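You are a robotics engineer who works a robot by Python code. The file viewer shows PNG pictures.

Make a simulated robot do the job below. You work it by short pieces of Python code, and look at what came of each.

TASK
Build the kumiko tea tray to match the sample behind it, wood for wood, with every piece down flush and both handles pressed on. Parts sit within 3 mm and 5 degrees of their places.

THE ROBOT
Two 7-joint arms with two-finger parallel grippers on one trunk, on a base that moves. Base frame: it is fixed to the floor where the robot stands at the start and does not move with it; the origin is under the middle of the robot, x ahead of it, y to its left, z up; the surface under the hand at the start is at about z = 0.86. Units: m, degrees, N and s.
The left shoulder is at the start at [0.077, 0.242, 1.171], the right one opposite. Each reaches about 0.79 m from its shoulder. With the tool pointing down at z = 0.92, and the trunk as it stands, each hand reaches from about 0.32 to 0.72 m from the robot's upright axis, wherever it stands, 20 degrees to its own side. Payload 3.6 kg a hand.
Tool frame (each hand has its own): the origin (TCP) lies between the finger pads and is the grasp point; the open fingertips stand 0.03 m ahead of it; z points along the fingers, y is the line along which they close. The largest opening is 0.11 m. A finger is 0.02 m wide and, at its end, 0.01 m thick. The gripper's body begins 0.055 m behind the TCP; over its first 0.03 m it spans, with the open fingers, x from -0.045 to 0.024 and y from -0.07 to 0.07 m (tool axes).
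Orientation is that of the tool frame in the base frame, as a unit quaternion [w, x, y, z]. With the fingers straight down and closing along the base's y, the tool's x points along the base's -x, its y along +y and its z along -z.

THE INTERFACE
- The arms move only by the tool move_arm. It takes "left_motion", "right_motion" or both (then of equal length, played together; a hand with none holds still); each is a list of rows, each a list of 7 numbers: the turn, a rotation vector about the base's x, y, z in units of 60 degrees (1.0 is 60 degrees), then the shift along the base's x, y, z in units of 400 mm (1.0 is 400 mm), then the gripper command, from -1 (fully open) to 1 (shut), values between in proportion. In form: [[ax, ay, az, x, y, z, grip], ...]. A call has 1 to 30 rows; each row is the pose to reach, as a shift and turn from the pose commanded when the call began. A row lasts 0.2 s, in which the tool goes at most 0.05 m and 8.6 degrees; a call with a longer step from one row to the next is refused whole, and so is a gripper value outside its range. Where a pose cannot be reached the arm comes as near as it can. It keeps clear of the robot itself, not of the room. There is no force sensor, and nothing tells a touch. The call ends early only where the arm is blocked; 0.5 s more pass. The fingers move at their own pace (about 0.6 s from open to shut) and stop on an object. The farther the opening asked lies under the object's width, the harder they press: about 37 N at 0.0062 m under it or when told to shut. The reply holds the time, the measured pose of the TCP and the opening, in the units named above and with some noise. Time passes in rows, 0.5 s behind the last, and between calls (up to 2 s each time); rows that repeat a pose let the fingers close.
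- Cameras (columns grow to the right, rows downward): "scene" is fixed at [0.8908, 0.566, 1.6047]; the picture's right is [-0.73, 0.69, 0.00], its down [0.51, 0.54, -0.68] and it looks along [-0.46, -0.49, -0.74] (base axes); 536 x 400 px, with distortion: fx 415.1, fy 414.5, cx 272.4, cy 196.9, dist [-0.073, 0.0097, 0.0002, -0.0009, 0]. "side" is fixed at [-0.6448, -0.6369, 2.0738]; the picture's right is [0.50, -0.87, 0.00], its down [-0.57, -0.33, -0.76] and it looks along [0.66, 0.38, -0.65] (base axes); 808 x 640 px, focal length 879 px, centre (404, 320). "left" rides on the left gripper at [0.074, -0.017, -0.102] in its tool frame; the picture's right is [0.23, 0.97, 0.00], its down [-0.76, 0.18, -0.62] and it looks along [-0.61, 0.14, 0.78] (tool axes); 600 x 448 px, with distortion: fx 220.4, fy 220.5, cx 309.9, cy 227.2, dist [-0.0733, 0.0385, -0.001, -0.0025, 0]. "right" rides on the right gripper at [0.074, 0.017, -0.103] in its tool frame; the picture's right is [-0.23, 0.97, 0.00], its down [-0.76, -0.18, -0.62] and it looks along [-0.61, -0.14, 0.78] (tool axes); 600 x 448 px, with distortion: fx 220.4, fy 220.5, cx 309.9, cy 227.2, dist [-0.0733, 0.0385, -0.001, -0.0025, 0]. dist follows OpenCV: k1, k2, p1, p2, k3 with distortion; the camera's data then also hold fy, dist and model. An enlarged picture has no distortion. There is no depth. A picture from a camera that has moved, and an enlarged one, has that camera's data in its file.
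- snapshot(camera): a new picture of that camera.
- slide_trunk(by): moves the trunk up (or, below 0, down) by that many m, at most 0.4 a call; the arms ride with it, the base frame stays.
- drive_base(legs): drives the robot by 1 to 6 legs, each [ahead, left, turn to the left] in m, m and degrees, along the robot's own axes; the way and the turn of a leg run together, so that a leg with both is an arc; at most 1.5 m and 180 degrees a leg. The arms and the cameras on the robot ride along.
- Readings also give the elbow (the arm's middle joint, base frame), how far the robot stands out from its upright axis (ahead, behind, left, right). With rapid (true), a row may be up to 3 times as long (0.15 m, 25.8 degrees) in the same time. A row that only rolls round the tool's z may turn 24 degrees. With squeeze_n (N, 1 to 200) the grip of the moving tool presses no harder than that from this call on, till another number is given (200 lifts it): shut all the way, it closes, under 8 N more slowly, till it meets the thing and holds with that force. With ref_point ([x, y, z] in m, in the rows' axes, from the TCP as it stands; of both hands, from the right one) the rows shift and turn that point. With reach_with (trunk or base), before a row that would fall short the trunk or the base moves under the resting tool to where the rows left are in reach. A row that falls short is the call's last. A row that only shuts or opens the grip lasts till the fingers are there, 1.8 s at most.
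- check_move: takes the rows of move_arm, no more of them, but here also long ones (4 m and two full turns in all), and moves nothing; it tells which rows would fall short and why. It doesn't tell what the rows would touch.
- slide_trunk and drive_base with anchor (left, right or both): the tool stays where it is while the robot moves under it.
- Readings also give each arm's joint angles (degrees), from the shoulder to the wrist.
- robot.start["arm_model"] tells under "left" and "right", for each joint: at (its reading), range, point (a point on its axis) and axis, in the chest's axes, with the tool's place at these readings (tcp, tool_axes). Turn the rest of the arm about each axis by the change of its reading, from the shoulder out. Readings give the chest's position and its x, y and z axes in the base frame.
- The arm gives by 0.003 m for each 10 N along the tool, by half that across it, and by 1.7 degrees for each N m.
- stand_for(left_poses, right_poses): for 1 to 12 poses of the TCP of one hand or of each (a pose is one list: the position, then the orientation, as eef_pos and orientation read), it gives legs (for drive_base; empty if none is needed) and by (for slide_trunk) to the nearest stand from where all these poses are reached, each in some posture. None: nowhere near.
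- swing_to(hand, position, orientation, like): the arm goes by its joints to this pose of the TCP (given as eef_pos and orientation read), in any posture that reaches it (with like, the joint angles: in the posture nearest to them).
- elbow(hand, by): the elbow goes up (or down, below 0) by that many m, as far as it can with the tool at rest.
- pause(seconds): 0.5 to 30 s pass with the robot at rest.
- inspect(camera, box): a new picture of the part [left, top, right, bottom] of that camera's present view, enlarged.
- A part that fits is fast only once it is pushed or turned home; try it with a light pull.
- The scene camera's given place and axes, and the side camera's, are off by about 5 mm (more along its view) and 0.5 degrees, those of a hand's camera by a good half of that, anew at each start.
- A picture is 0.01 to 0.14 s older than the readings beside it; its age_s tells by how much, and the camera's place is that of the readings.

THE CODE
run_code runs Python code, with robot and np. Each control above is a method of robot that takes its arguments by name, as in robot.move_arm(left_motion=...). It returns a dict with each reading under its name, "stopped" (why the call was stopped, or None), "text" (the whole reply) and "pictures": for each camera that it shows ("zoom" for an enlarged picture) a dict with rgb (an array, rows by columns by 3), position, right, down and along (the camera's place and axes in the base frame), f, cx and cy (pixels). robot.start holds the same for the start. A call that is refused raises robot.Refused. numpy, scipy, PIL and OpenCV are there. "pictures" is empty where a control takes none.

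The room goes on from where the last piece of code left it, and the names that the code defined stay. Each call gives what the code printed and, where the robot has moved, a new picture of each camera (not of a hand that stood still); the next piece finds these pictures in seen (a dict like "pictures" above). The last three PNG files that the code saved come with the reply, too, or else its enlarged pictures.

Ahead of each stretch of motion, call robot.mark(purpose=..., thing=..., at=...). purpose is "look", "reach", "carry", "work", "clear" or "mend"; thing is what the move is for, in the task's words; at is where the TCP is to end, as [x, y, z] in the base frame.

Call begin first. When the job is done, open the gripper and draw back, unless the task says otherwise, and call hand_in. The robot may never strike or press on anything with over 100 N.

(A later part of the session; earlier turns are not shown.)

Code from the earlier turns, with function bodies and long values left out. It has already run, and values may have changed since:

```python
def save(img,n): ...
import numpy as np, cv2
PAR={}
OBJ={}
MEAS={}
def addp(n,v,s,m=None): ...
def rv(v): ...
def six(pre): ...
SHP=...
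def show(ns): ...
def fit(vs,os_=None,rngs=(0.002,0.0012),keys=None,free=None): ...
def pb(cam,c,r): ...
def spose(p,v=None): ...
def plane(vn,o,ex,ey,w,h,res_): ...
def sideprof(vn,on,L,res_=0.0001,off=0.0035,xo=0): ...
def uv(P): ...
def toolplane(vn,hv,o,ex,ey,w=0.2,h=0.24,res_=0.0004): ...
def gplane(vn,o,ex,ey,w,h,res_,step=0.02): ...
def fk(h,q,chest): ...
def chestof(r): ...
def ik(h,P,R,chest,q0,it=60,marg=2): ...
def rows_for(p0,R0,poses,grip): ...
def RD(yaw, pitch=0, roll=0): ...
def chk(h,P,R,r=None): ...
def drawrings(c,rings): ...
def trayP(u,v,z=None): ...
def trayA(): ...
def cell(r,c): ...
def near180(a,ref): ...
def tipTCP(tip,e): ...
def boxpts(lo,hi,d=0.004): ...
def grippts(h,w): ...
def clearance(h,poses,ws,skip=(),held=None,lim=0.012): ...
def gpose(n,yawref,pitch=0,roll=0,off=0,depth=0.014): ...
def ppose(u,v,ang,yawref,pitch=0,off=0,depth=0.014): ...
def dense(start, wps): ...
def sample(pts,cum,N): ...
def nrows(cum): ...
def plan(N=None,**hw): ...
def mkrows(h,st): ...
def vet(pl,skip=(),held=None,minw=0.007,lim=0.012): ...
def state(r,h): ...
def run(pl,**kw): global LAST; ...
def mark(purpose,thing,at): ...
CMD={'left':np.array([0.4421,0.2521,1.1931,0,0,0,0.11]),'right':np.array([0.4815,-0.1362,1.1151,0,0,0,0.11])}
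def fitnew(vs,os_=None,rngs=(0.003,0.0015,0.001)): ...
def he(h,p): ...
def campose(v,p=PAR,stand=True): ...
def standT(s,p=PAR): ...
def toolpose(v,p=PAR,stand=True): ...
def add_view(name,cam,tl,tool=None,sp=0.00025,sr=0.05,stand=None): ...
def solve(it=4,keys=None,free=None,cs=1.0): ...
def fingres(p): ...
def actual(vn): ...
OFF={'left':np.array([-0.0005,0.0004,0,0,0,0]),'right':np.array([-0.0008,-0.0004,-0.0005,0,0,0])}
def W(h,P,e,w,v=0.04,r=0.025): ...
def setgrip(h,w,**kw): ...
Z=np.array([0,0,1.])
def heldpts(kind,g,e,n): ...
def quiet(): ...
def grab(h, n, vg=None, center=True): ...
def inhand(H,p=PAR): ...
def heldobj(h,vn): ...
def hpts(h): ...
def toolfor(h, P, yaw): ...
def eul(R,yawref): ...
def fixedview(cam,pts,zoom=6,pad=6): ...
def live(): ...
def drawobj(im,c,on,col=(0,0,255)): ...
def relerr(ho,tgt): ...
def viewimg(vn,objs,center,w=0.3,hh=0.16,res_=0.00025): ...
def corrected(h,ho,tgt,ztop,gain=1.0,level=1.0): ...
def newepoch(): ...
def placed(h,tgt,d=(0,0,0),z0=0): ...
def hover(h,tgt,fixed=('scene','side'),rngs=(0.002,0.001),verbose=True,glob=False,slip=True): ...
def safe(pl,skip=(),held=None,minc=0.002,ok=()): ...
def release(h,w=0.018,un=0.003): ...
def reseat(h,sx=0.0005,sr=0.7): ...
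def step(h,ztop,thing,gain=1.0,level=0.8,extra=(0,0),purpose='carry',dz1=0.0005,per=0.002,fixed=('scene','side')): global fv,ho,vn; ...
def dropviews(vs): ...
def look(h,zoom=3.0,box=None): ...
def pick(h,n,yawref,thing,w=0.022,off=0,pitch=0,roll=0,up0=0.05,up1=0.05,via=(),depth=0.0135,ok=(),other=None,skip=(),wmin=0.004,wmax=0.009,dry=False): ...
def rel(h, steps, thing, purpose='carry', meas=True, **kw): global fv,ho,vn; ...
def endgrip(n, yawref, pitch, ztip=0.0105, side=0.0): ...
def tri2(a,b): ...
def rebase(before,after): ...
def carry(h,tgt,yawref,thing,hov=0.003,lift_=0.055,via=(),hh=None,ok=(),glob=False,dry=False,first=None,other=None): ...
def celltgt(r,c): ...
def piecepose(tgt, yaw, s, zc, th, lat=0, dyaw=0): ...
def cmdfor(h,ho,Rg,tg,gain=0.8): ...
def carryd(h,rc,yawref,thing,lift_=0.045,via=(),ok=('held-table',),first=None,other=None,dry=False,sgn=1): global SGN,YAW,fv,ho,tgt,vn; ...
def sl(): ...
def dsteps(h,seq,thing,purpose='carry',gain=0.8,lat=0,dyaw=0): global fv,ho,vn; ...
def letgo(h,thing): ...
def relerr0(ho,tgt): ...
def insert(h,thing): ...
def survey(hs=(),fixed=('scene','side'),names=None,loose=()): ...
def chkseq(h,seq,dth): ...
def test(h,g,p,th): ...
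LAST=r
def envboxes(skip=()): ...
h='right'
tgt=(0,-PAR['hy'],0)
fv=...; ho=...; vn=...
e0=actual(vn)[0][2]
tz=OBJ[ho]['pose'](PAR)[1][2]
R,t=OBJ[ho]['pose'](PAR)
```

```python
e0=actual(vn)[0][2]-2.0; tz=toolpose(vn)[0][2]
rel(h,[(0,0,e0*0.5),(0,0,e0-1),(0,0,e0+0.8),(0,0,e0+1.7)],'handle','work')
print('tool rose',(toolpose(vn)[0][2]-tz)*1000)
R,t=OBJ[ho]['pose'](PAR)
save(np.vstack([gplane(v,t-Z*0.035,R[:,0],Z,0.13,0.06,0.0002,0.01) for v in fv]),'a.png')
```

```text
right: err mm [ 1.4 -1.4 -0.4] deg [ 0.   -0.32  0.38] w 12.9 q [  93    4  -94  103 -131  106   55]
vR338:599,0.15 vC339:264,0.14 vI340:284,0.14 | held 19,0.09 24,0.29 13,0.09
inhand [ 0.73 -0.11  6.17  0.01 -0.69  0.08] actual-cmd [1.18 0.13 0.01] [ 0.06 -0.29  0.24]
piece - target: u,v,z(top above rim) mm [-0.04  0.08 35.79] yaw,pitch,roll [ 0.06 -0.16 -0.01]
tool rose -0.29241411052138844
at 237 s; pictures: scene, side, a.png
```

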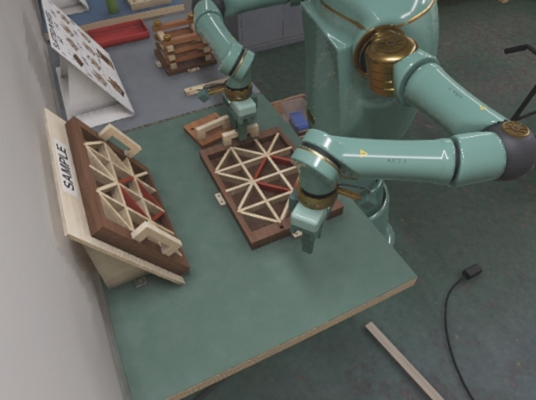

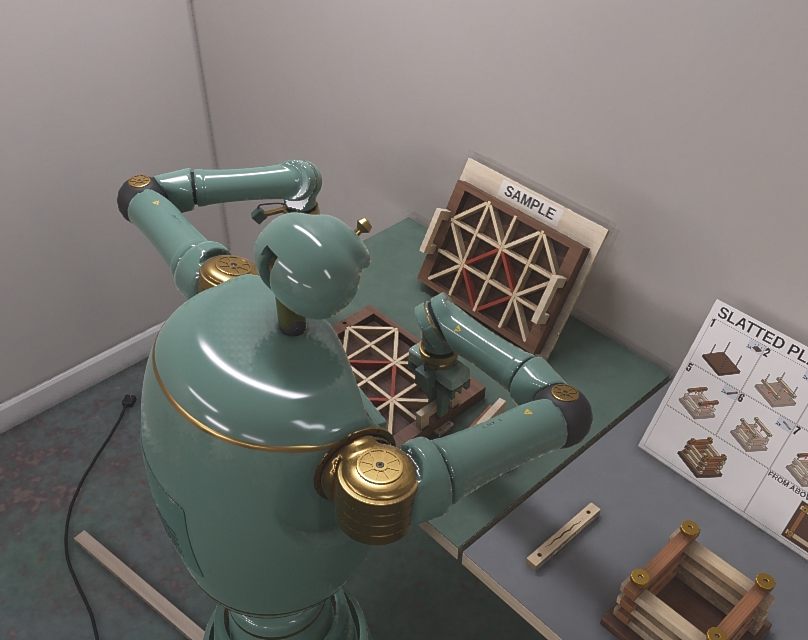

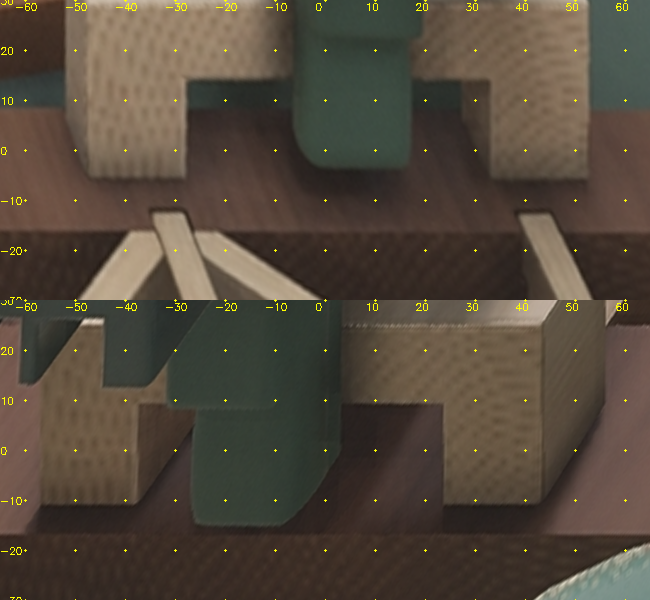

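```python
d,_=relerr0(ho,tgt); placed(h,tgt,d,z0=0.0358); c=CMD[h].copy()
mark('clear','handle',[0.30,-0.42,1.02]); release(h,w=0.034,un=-0.002); c=CMD[h].copy()
_env2=envboxes
wr=[(c[:3]+Z*0.05,c[3:6],0.034,0.025,0.025),(np.array([0.30,-0.42,1.02]),(-190,0,0),0.06,0.045)]
pl=safe(plan(right=wr),skip=['pH2']); run(pl); print(LAST['right_elbow'])
h='left'; OFF['left']=np.array([0.0008,0.0,0.0,0.2,0,0])
pick(h,'H1',-7,'second handle',w=0.032,up0=0,up1=0.06,depth=0.017,wmin=0.011,wmax=0.016); quiet()
```

```text
right: err mm [-0.2 -1.8  2. ] deg [ 0.   -0.32  0.26] w 33.7 q [  93    4  -94  103 -131  106   55]
right 10 rows: clear
right: err mm [ 2.4 -1.4  1.9] deg [ 0.23 -0.02  0.24] w 59.4 q [ 109   50  -95  110 -118  110    6]
[0.0427, -0.5469, 1.2052]
left 17 rows: clear
left: err mm [ 3.   2.  -0.1] deg [0.12 0.11 0.43] w 31.2 q [  91   11  -91   97  116 -107  142]
left: err mm [2.7 2.4 0.4] deg [0.13 0.22 0.43] w 12.6 q [  91   12  -91   97  116 -107  142]
grasp actual-cmd [1.62 1.68 0.19] [0.11 0.15 0.49]
in hand [ 0.6 -1.8 13.2]
at 245 s; pictures: scene, right, left, side, q.png
```

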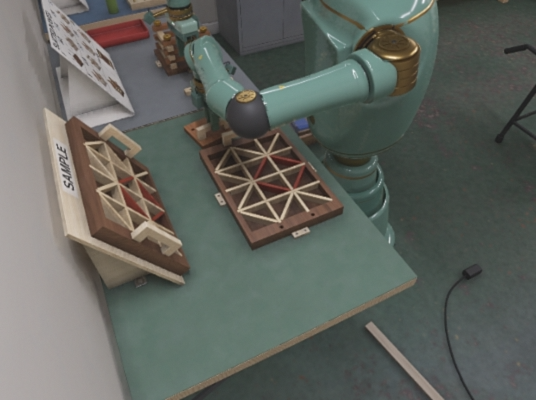

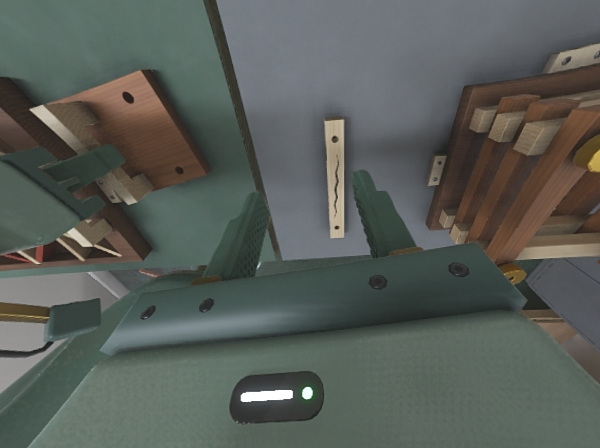

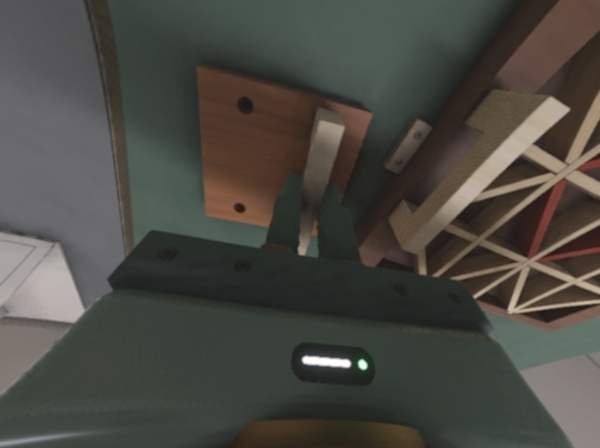

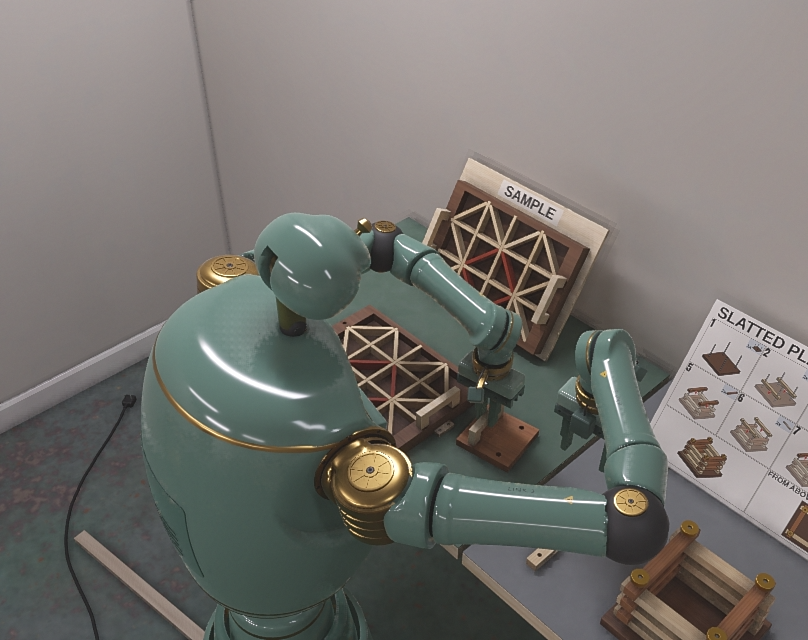

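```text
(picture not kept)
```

```python
tgt=(0,PAR['hy'],0); OFF['left']=np.array([0.0005,0.0,0.0,0.2,0,0]); c=CMD[h].copy()
yaw=near180(trayA(),-17); P,e=toolfor(h,trayP(0,tgt[1])+Z*0.048,yaw)
vn,ho,fv=carry(h,tgt,-17,'second handle',hh=0.045,hov=0.0035,first=[(c[:3]+Z*0.016,c[3:6],0,0.008,0),(c[:3]+Z*0.078,c[3:6],0,0.025,0.02)],via=[W(h,trayP(0,-0.06,c[2]+0.078),e,0,0.04,0.04)],ok=['held-rimv1','held-hstand','held-table'])
R,t=OBJ[ho]['pose'](PAR)
save(gplane(fv[0],t-Z*0.025,R[:,0],Z,0.13,0.07,0.0002,0.01),'a.png')
```

```text
left 19 rows: held-hstand -9.8@3; held-rimv1 1.5@38; held-table 3.7@0
left: err mm [ 2.5  0.3 -0.8] deg [-0.21  0.15  0.21] w 12.6 q [  86   93  -85  139  116 -102   90]
vL343:502,0.13 vC344:202,0.14 vI345:198,0.15 | held 18,0.20 24,0.25
inhand [ 0.54 -0.   12.91  0.   -0.58 -0.01] actual-cmd [ 1.4   0.61 -0.17] [-0.22  0.1   0.21]
piece - target: u,v,z(top above rim) mm [ 0.96  0.9  48.62] yaw,pitch,roll [-0.02 -0.55 -0.24]
at 249 s; pictures: scene, left, side, a.png
```

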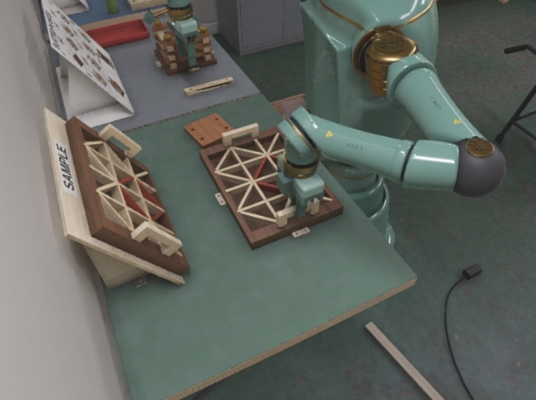

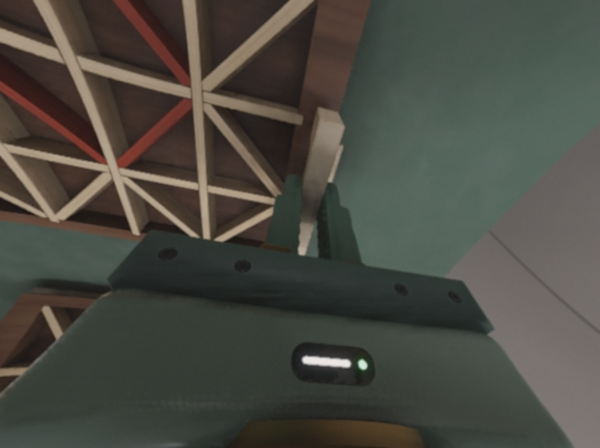

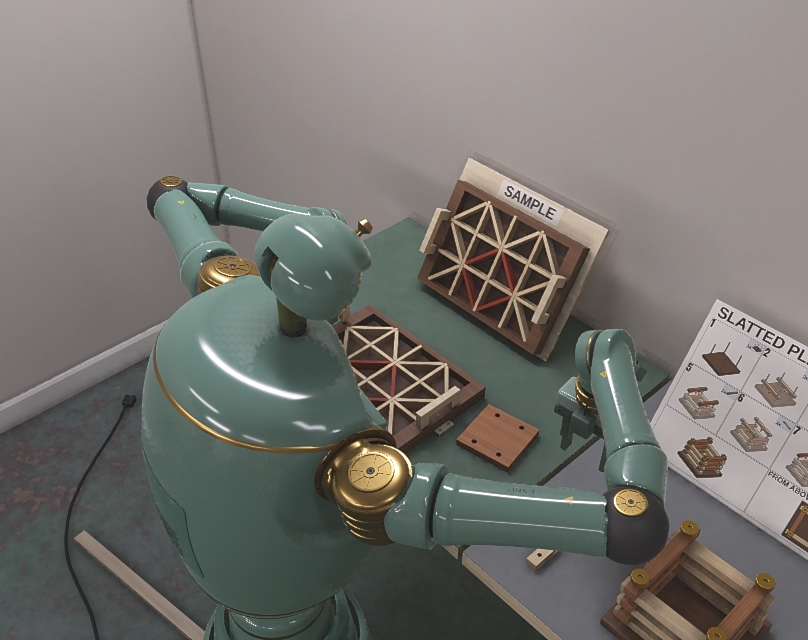

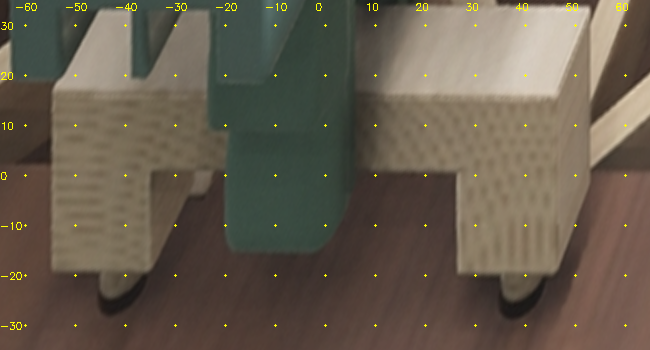

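```python
step(h,0.041,'second handle',gain=0.9,level=0.25,dz1=0.0015)
R,t=OBJ[ho]['pose'](PAR)
save(gplane(fv[0],t-Z*0.025,R[:,0],Z,0.13,0.07,0.0002,0.01),'a.png')
```

```text
left: err mm [1.7 0.7 0.8] deg [-0.31  0.03  0.19] w 12.6 q [  85   92  -85  139  114 -100   89]
vL347:478,0.13 vC348:188,0.12 vI349:192,0.15 | held 18,0.23 23,0.35 3,0.90
inhand [ 0.47  0.01 13.12  0.   -0.73 -0.02] actual-cmd [1.51 0.69 0.04] [-0.31 -0.03  0.26]
piece - target: u,v,z(top above rim) mm [ 0.24  0.09 41.  ] yaw,pitch,roll [ 0.04 -0.72 -0.23]
at 251 s; pictures: scene, left, side, a.png
```

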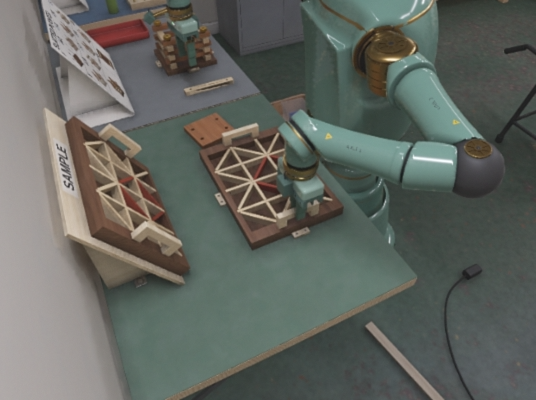

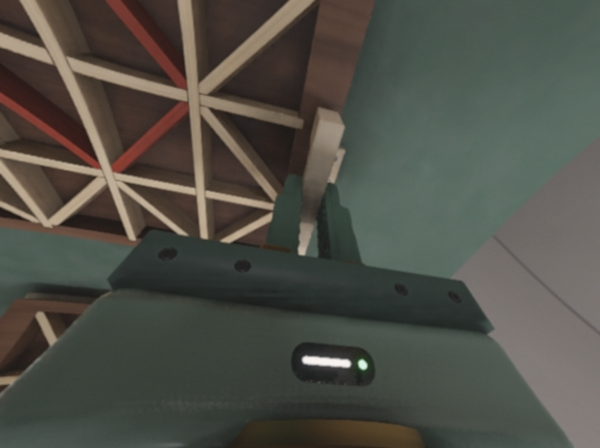

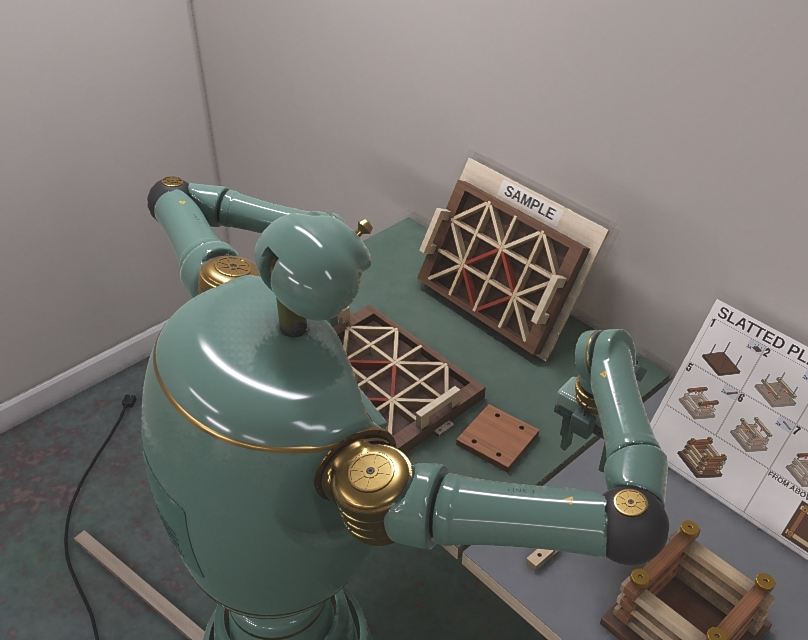

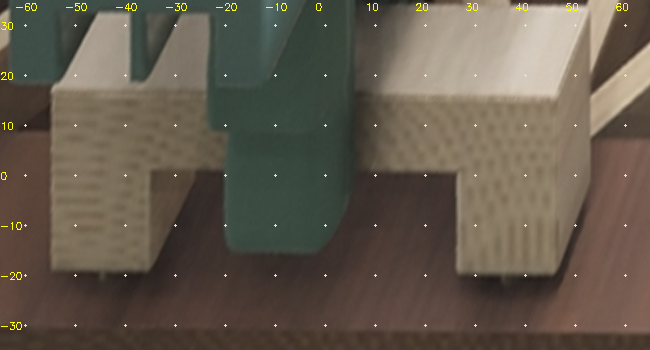

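```python
rel(h,[(-0.2,0,-2.5),(-0.2,0,-5),(-0.2,0,-8),(-0.2,0,-11),(-0.2,0,-14),(-0.2,0,-17),(-0.2,0,-19),(-0.2,0,-20.5)],'second handle','work')
e0=actual(vn)[0][2]; tz=toolpose(vn)[0][2]
rel(h,[(0,0,e0*0.5),(0,0,e0-1),(0,0,e0+1.0),(0,0,e0+2.1)],'second handle','work')
print('tool rose',(toolpose(vn)[0][2]-tz)*1000)
R,t=OBJ[ho]['pose'](PAR); Rt,_=OBJ['tray']['pose'](PAR)
save(gplane(fv[0],t-Z*0.03,Rt[:,0],Z,0.13,0.08,0.0002,0.01),'a.png')
```

```text
left: err mm [ 0.2  0.3 11.6] deg [-0.02 -0.36  0.19] w 12.7 q [ 84  92 -86 139 112 -98  89]
vL351:448,0.12 vC352:167,0.10 vI353:206,0.15 | held 18,0.54 17,0.30 6,1.05
inhand [ 0.05  0.15 11.21  0.   -1.94 -0.07] actual-cmd [ 0.78  0.54 11.86] [ 0.01 -0.4   0.3 ]
piece - target: u,v,z(top above rim) mm [ 0.43 -0.02 34.23] yaw,pitch,roll [-0.07 -2.18  0.19]
left: err mm [ 2.3  1.1 -0.6] deg [ 0.03 -0.02  0.3 ] w 12.6 q [ 84  92 -86 139 112 -99  89]
vL355:447,0.16 vC356:171,0.31 vI357:188,0.41 | held 18,0.27 19,0.72 7,0.76
inhand [-0.24  0.21 10.56 -0.   -2.71 -0.11] actual-cmd [ 1.59  0.88 -1.71] [-0.01 -0.16  0.27]
piece - target: u,v,z(top above rim) mm [ 0.75  0.28 35.27] yaw,pitch,roll [-0.08 -2.73  0.1 ]
tool rose 0.3851389702864694
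at 254 s; pictures: scene, left, side, a.png
```

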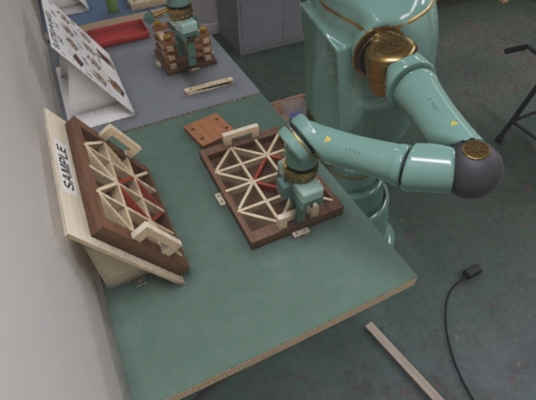

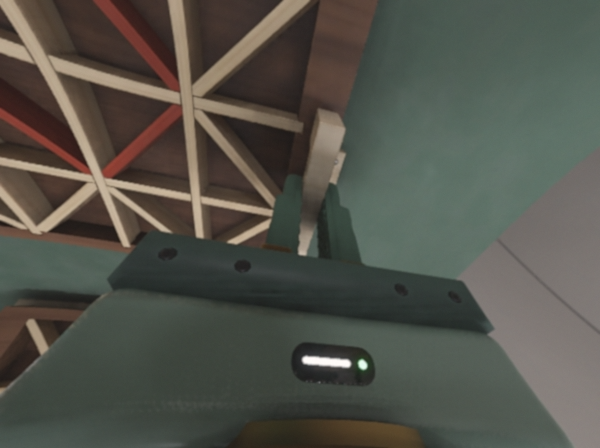

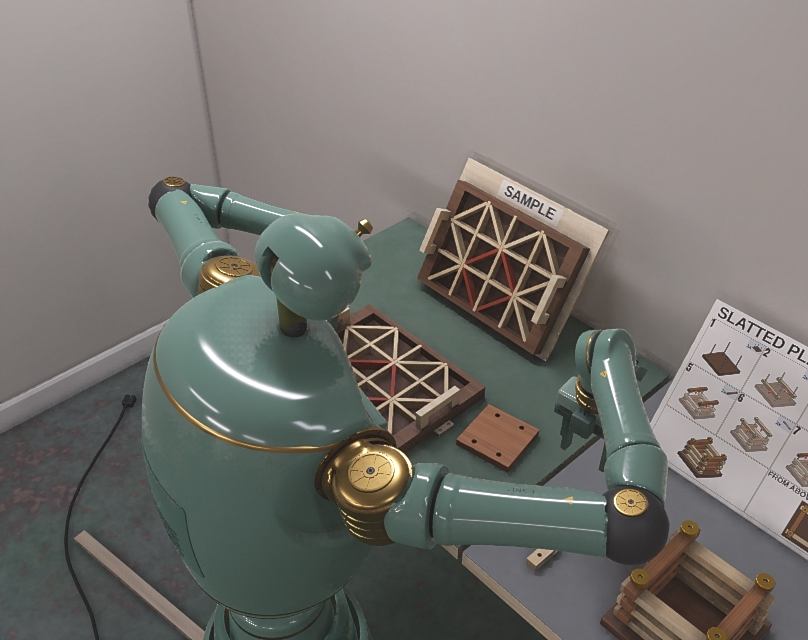

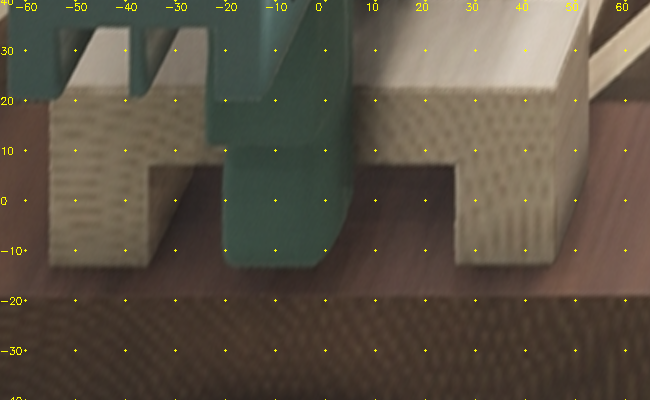

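```python
def trayfree(vs):
    for k,v_,s_ in(('x',PAR['tray.x'],.002),('y',PAR['tray.y'],.002),('z',PAR['zr'],.003),('a',0,.02),('b',0,.02),('c',PAR['tray.c'],.02)): addp('tf.'+k,v_,s_)
    def pose(p,_=None): return rv([0,0,p['tf.c']])@rv([p['tf.a'],p['tf.b'],0]),np.array([p['tf.x'],p['tf.y'],p['tf.z']])
    OBJ['tf']=dict(kind='tray',col='brown',pose=pose,par=six('tf.')+SHP['tray'],old=True)
    fit(vs,['tf'],rngs=(0.002,0.001),keys=[(v,'tf') for v in vs],free=lambda n:n.startswith('tf.'))
    R,t=pose(PAR); print('rim height change at left, right handle (mm):',[round(float((t+R@np.array([0,s*0.158,0]))[2]-PAR['zr'])*1000,2) for s in(1,-1)]); show(six('tf.'))
pts=[trayP(a,b) for a in(-.12,.12) for b in(-.17,.17)]
tv=[fixedview(c_,pts) for c_ in('scene','side')]; trayfree(tv); dropviews(tv); quiet()
```

```text
rim height change at left, right handle (mm): [0.91, 0.03]
tf.x=399.67(0.04)  tf.y=22.70(0.04)  tf.z=887.42(0.05)  tf.a=0.16(0.02)  tf.b=-0.00(0.03)  tf.c=-17.17(0.02)
at 254 s; pictures: q.png
```

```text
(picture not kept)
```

```python
placed(h,tgt,(0,0,0),z0=0.0358)
mark('clear','second handle',[0.47,0.33,1.05]); release(h,w=0.034,un=-0.0028); c=CMD[h].copy()
pl=safe(plan(left=[(c[:3]+Z*0.055,c[3:6],0.034,0.025,0.025),(np.array([0.50,0.30,1.06]),(-62,0,0),0.10,0.045)]),skip=['pH1']); run(pl)
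def oldtray(vs):
    for v in vs:
        k=[k for k in MEAS if k[0]==v and k[1].startswith('tray')][0]; MEAS[(v,'tf')]=MEAS[k]
    solve(4,keys=[(v,'tf') for v in vs],free=lambda n:n.startswith('tf.'))
    R,t=OBJ['tf']['pose'](PAR); print(vs,[round(float((t+R@np.array([0,s*0.158,0]))[2]-PAR['zr'])*1000,2) for s in(1,-1)])
    for v in vs: MEAS.pop((v,'tf'))
for a,b in[(309,310),(315,316),(319,320),(323,324),(327,328),(331,332),(335,336),(339,340)]: oldtray(['vC%d'%a,'vI%d'%b])
names=[o for o in live() if OBJ[o].get('placed')]
vs=survey(['left','right'],loose=names)
save(np.hstack([viewimg(v,[],trayP(0,0),0.38,0.28,0.00055) for v in vs[2:]]),'a.png')
```

```text
left: err mm [1.7 0.3 0.7] deg [ 0.03 -0.02  0.3 ] w 34.0 q [ 84  92 -86 139 112 -99  89]
left 10 rows: clear
left: err mm [1.1 0.7 1.9] deg [ 0.04 -0.16  0.15] w 99.9 q [  96  106  -72  120  146 -130   29]
['vC309', 'vI310'] [-0.12, -0.02]
['vC315', 'vI316'] [-0.04, -0.03]
['vC319', 'vI320'] [-0.57, -0.03]
['vC323', 'vI324'] [-0.05, 0.02]
['vC327', 'vI328'] [-1.02, 0.03]
['vC331', 'vI332'] [-1.37, 0.02]
['vC335', 'vI336'] [-0.64, -0.04]
['vC339', 'vI340'] [0.31, 0.0]
pL2 du 0.21 dv 0.12 yaw -0.01 z -0.17(0.07) ends +-0.06(0.12) n=151
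pL1 du 0.06 dv 0.07 yaw -0.06 z -0.15(0.07) ends +-0.07(0.14) n=221
pCA du -0.02 dv 0.20 yaw 0.01 z -0.23(0.08) ends +-0.07(0.15) n=123
pCC du 0.11 dv 0.17 yaw -0.01 z -0.19(0.05) ends +-0.07(0.08) n=179
pCB du 0.11 dv 0.21 yaw -0.00 z -0.19(0.05) ends +-0.09(0.09) n=157
pP3 du -0.14 dv 0.24 yaw 0.05 z -0.17(0.29) ends +-0.12(0.23) n=49
pP4 du 0.16 dv 0.42 yaw 0.05 z -0.27(0.17) ends +-0.01(0.24) n=57
pR2 du -0.19 dv 0.19 yaw 0.01 z 0.13(0.14) ends +--0.27(0.20) n=70
pP6 du 0.03 dv 0.02 yaw 0.01 z 0.04(0.08) ends +-0.07(0.13) n=80
pP5 du 0.50 dv 0.37 yaw 0.14 z -0.19(0.16) ends +-0.06(0.19) n=64
pR4 du -0.74 dv 0.65 yaw 0.19 z 0.08(0.07) ends +--0.01(0.11) n=105
pR3 du -0.37 dv 0.84 yaw 0.06 z 0.01(0.08) ends +-0.10(0.14) n=67
pP2 du 0.18 dv -0.22 yaw 0.08 z -0.00(0.12) ends +-0.03(0.16) n=64
pR1 du 0.03 dv -0.10 yaw 0.14 z -0.05(0.12) ends +-0.23(0.17) n=81
pP1 du 0.11 dv -0.23 yaw 0.11 z -0.02(0.08) ends +-0.02(0.13) n=63
pP8 du -0.34 dv -0.32 yaw 0.08 z 0.06(0.08) ends +--0.07(0.10) n=114
pP7 du 0.43 dv -0.32 yaw -0.17 z 0.08(0.07) ends +--0.03(0.11) n=91
pH2 du 0.01 dv -0.04 yaw 0.06 z 35.92(0.05) ends +-0.00(0.08) n=139
pH1 du 0.03 dv -0.01 yaw 0.03 z 35.80(0.15) ends +--0.05(0.20) n=63
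at 257 s; pictures: scene, left, side, a.png
```

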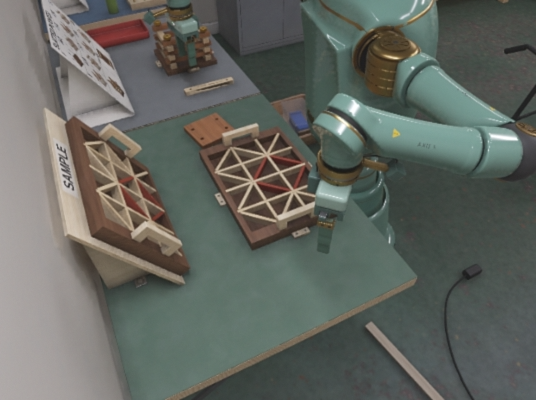

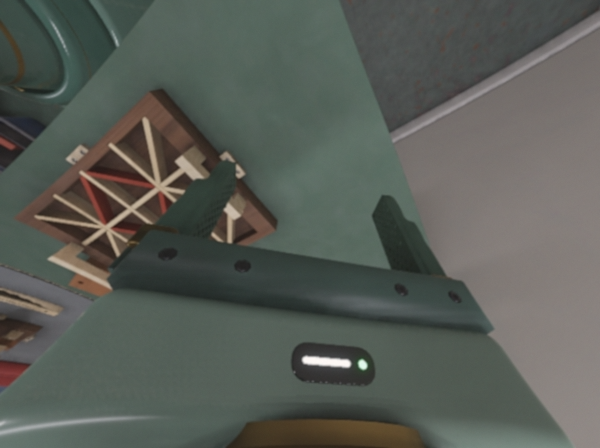

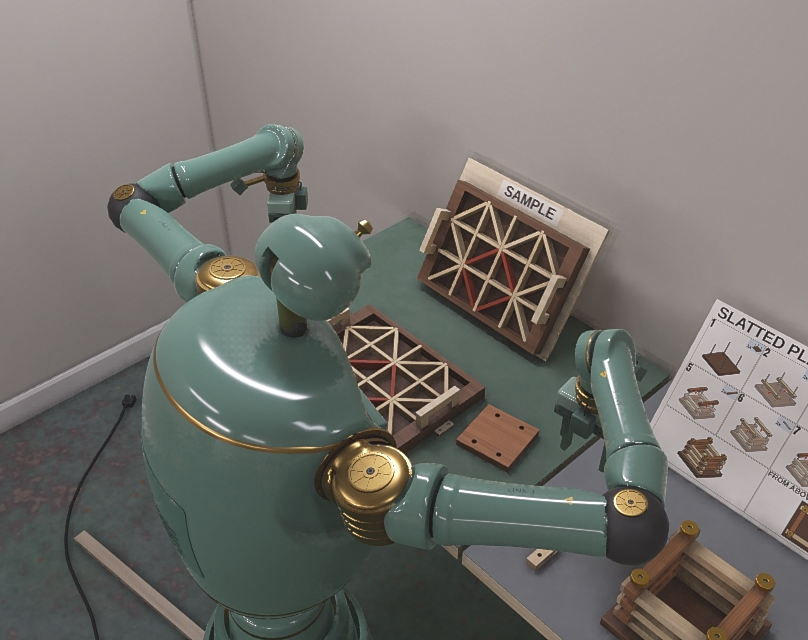

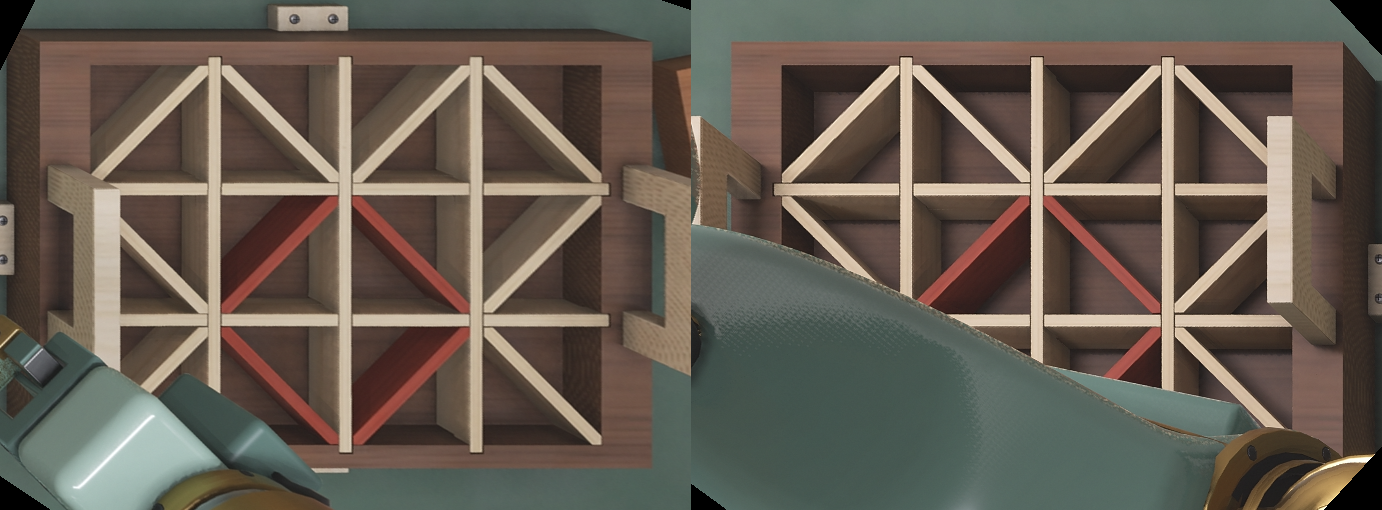

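Request:
hand_in()

```text
Handed in.
```

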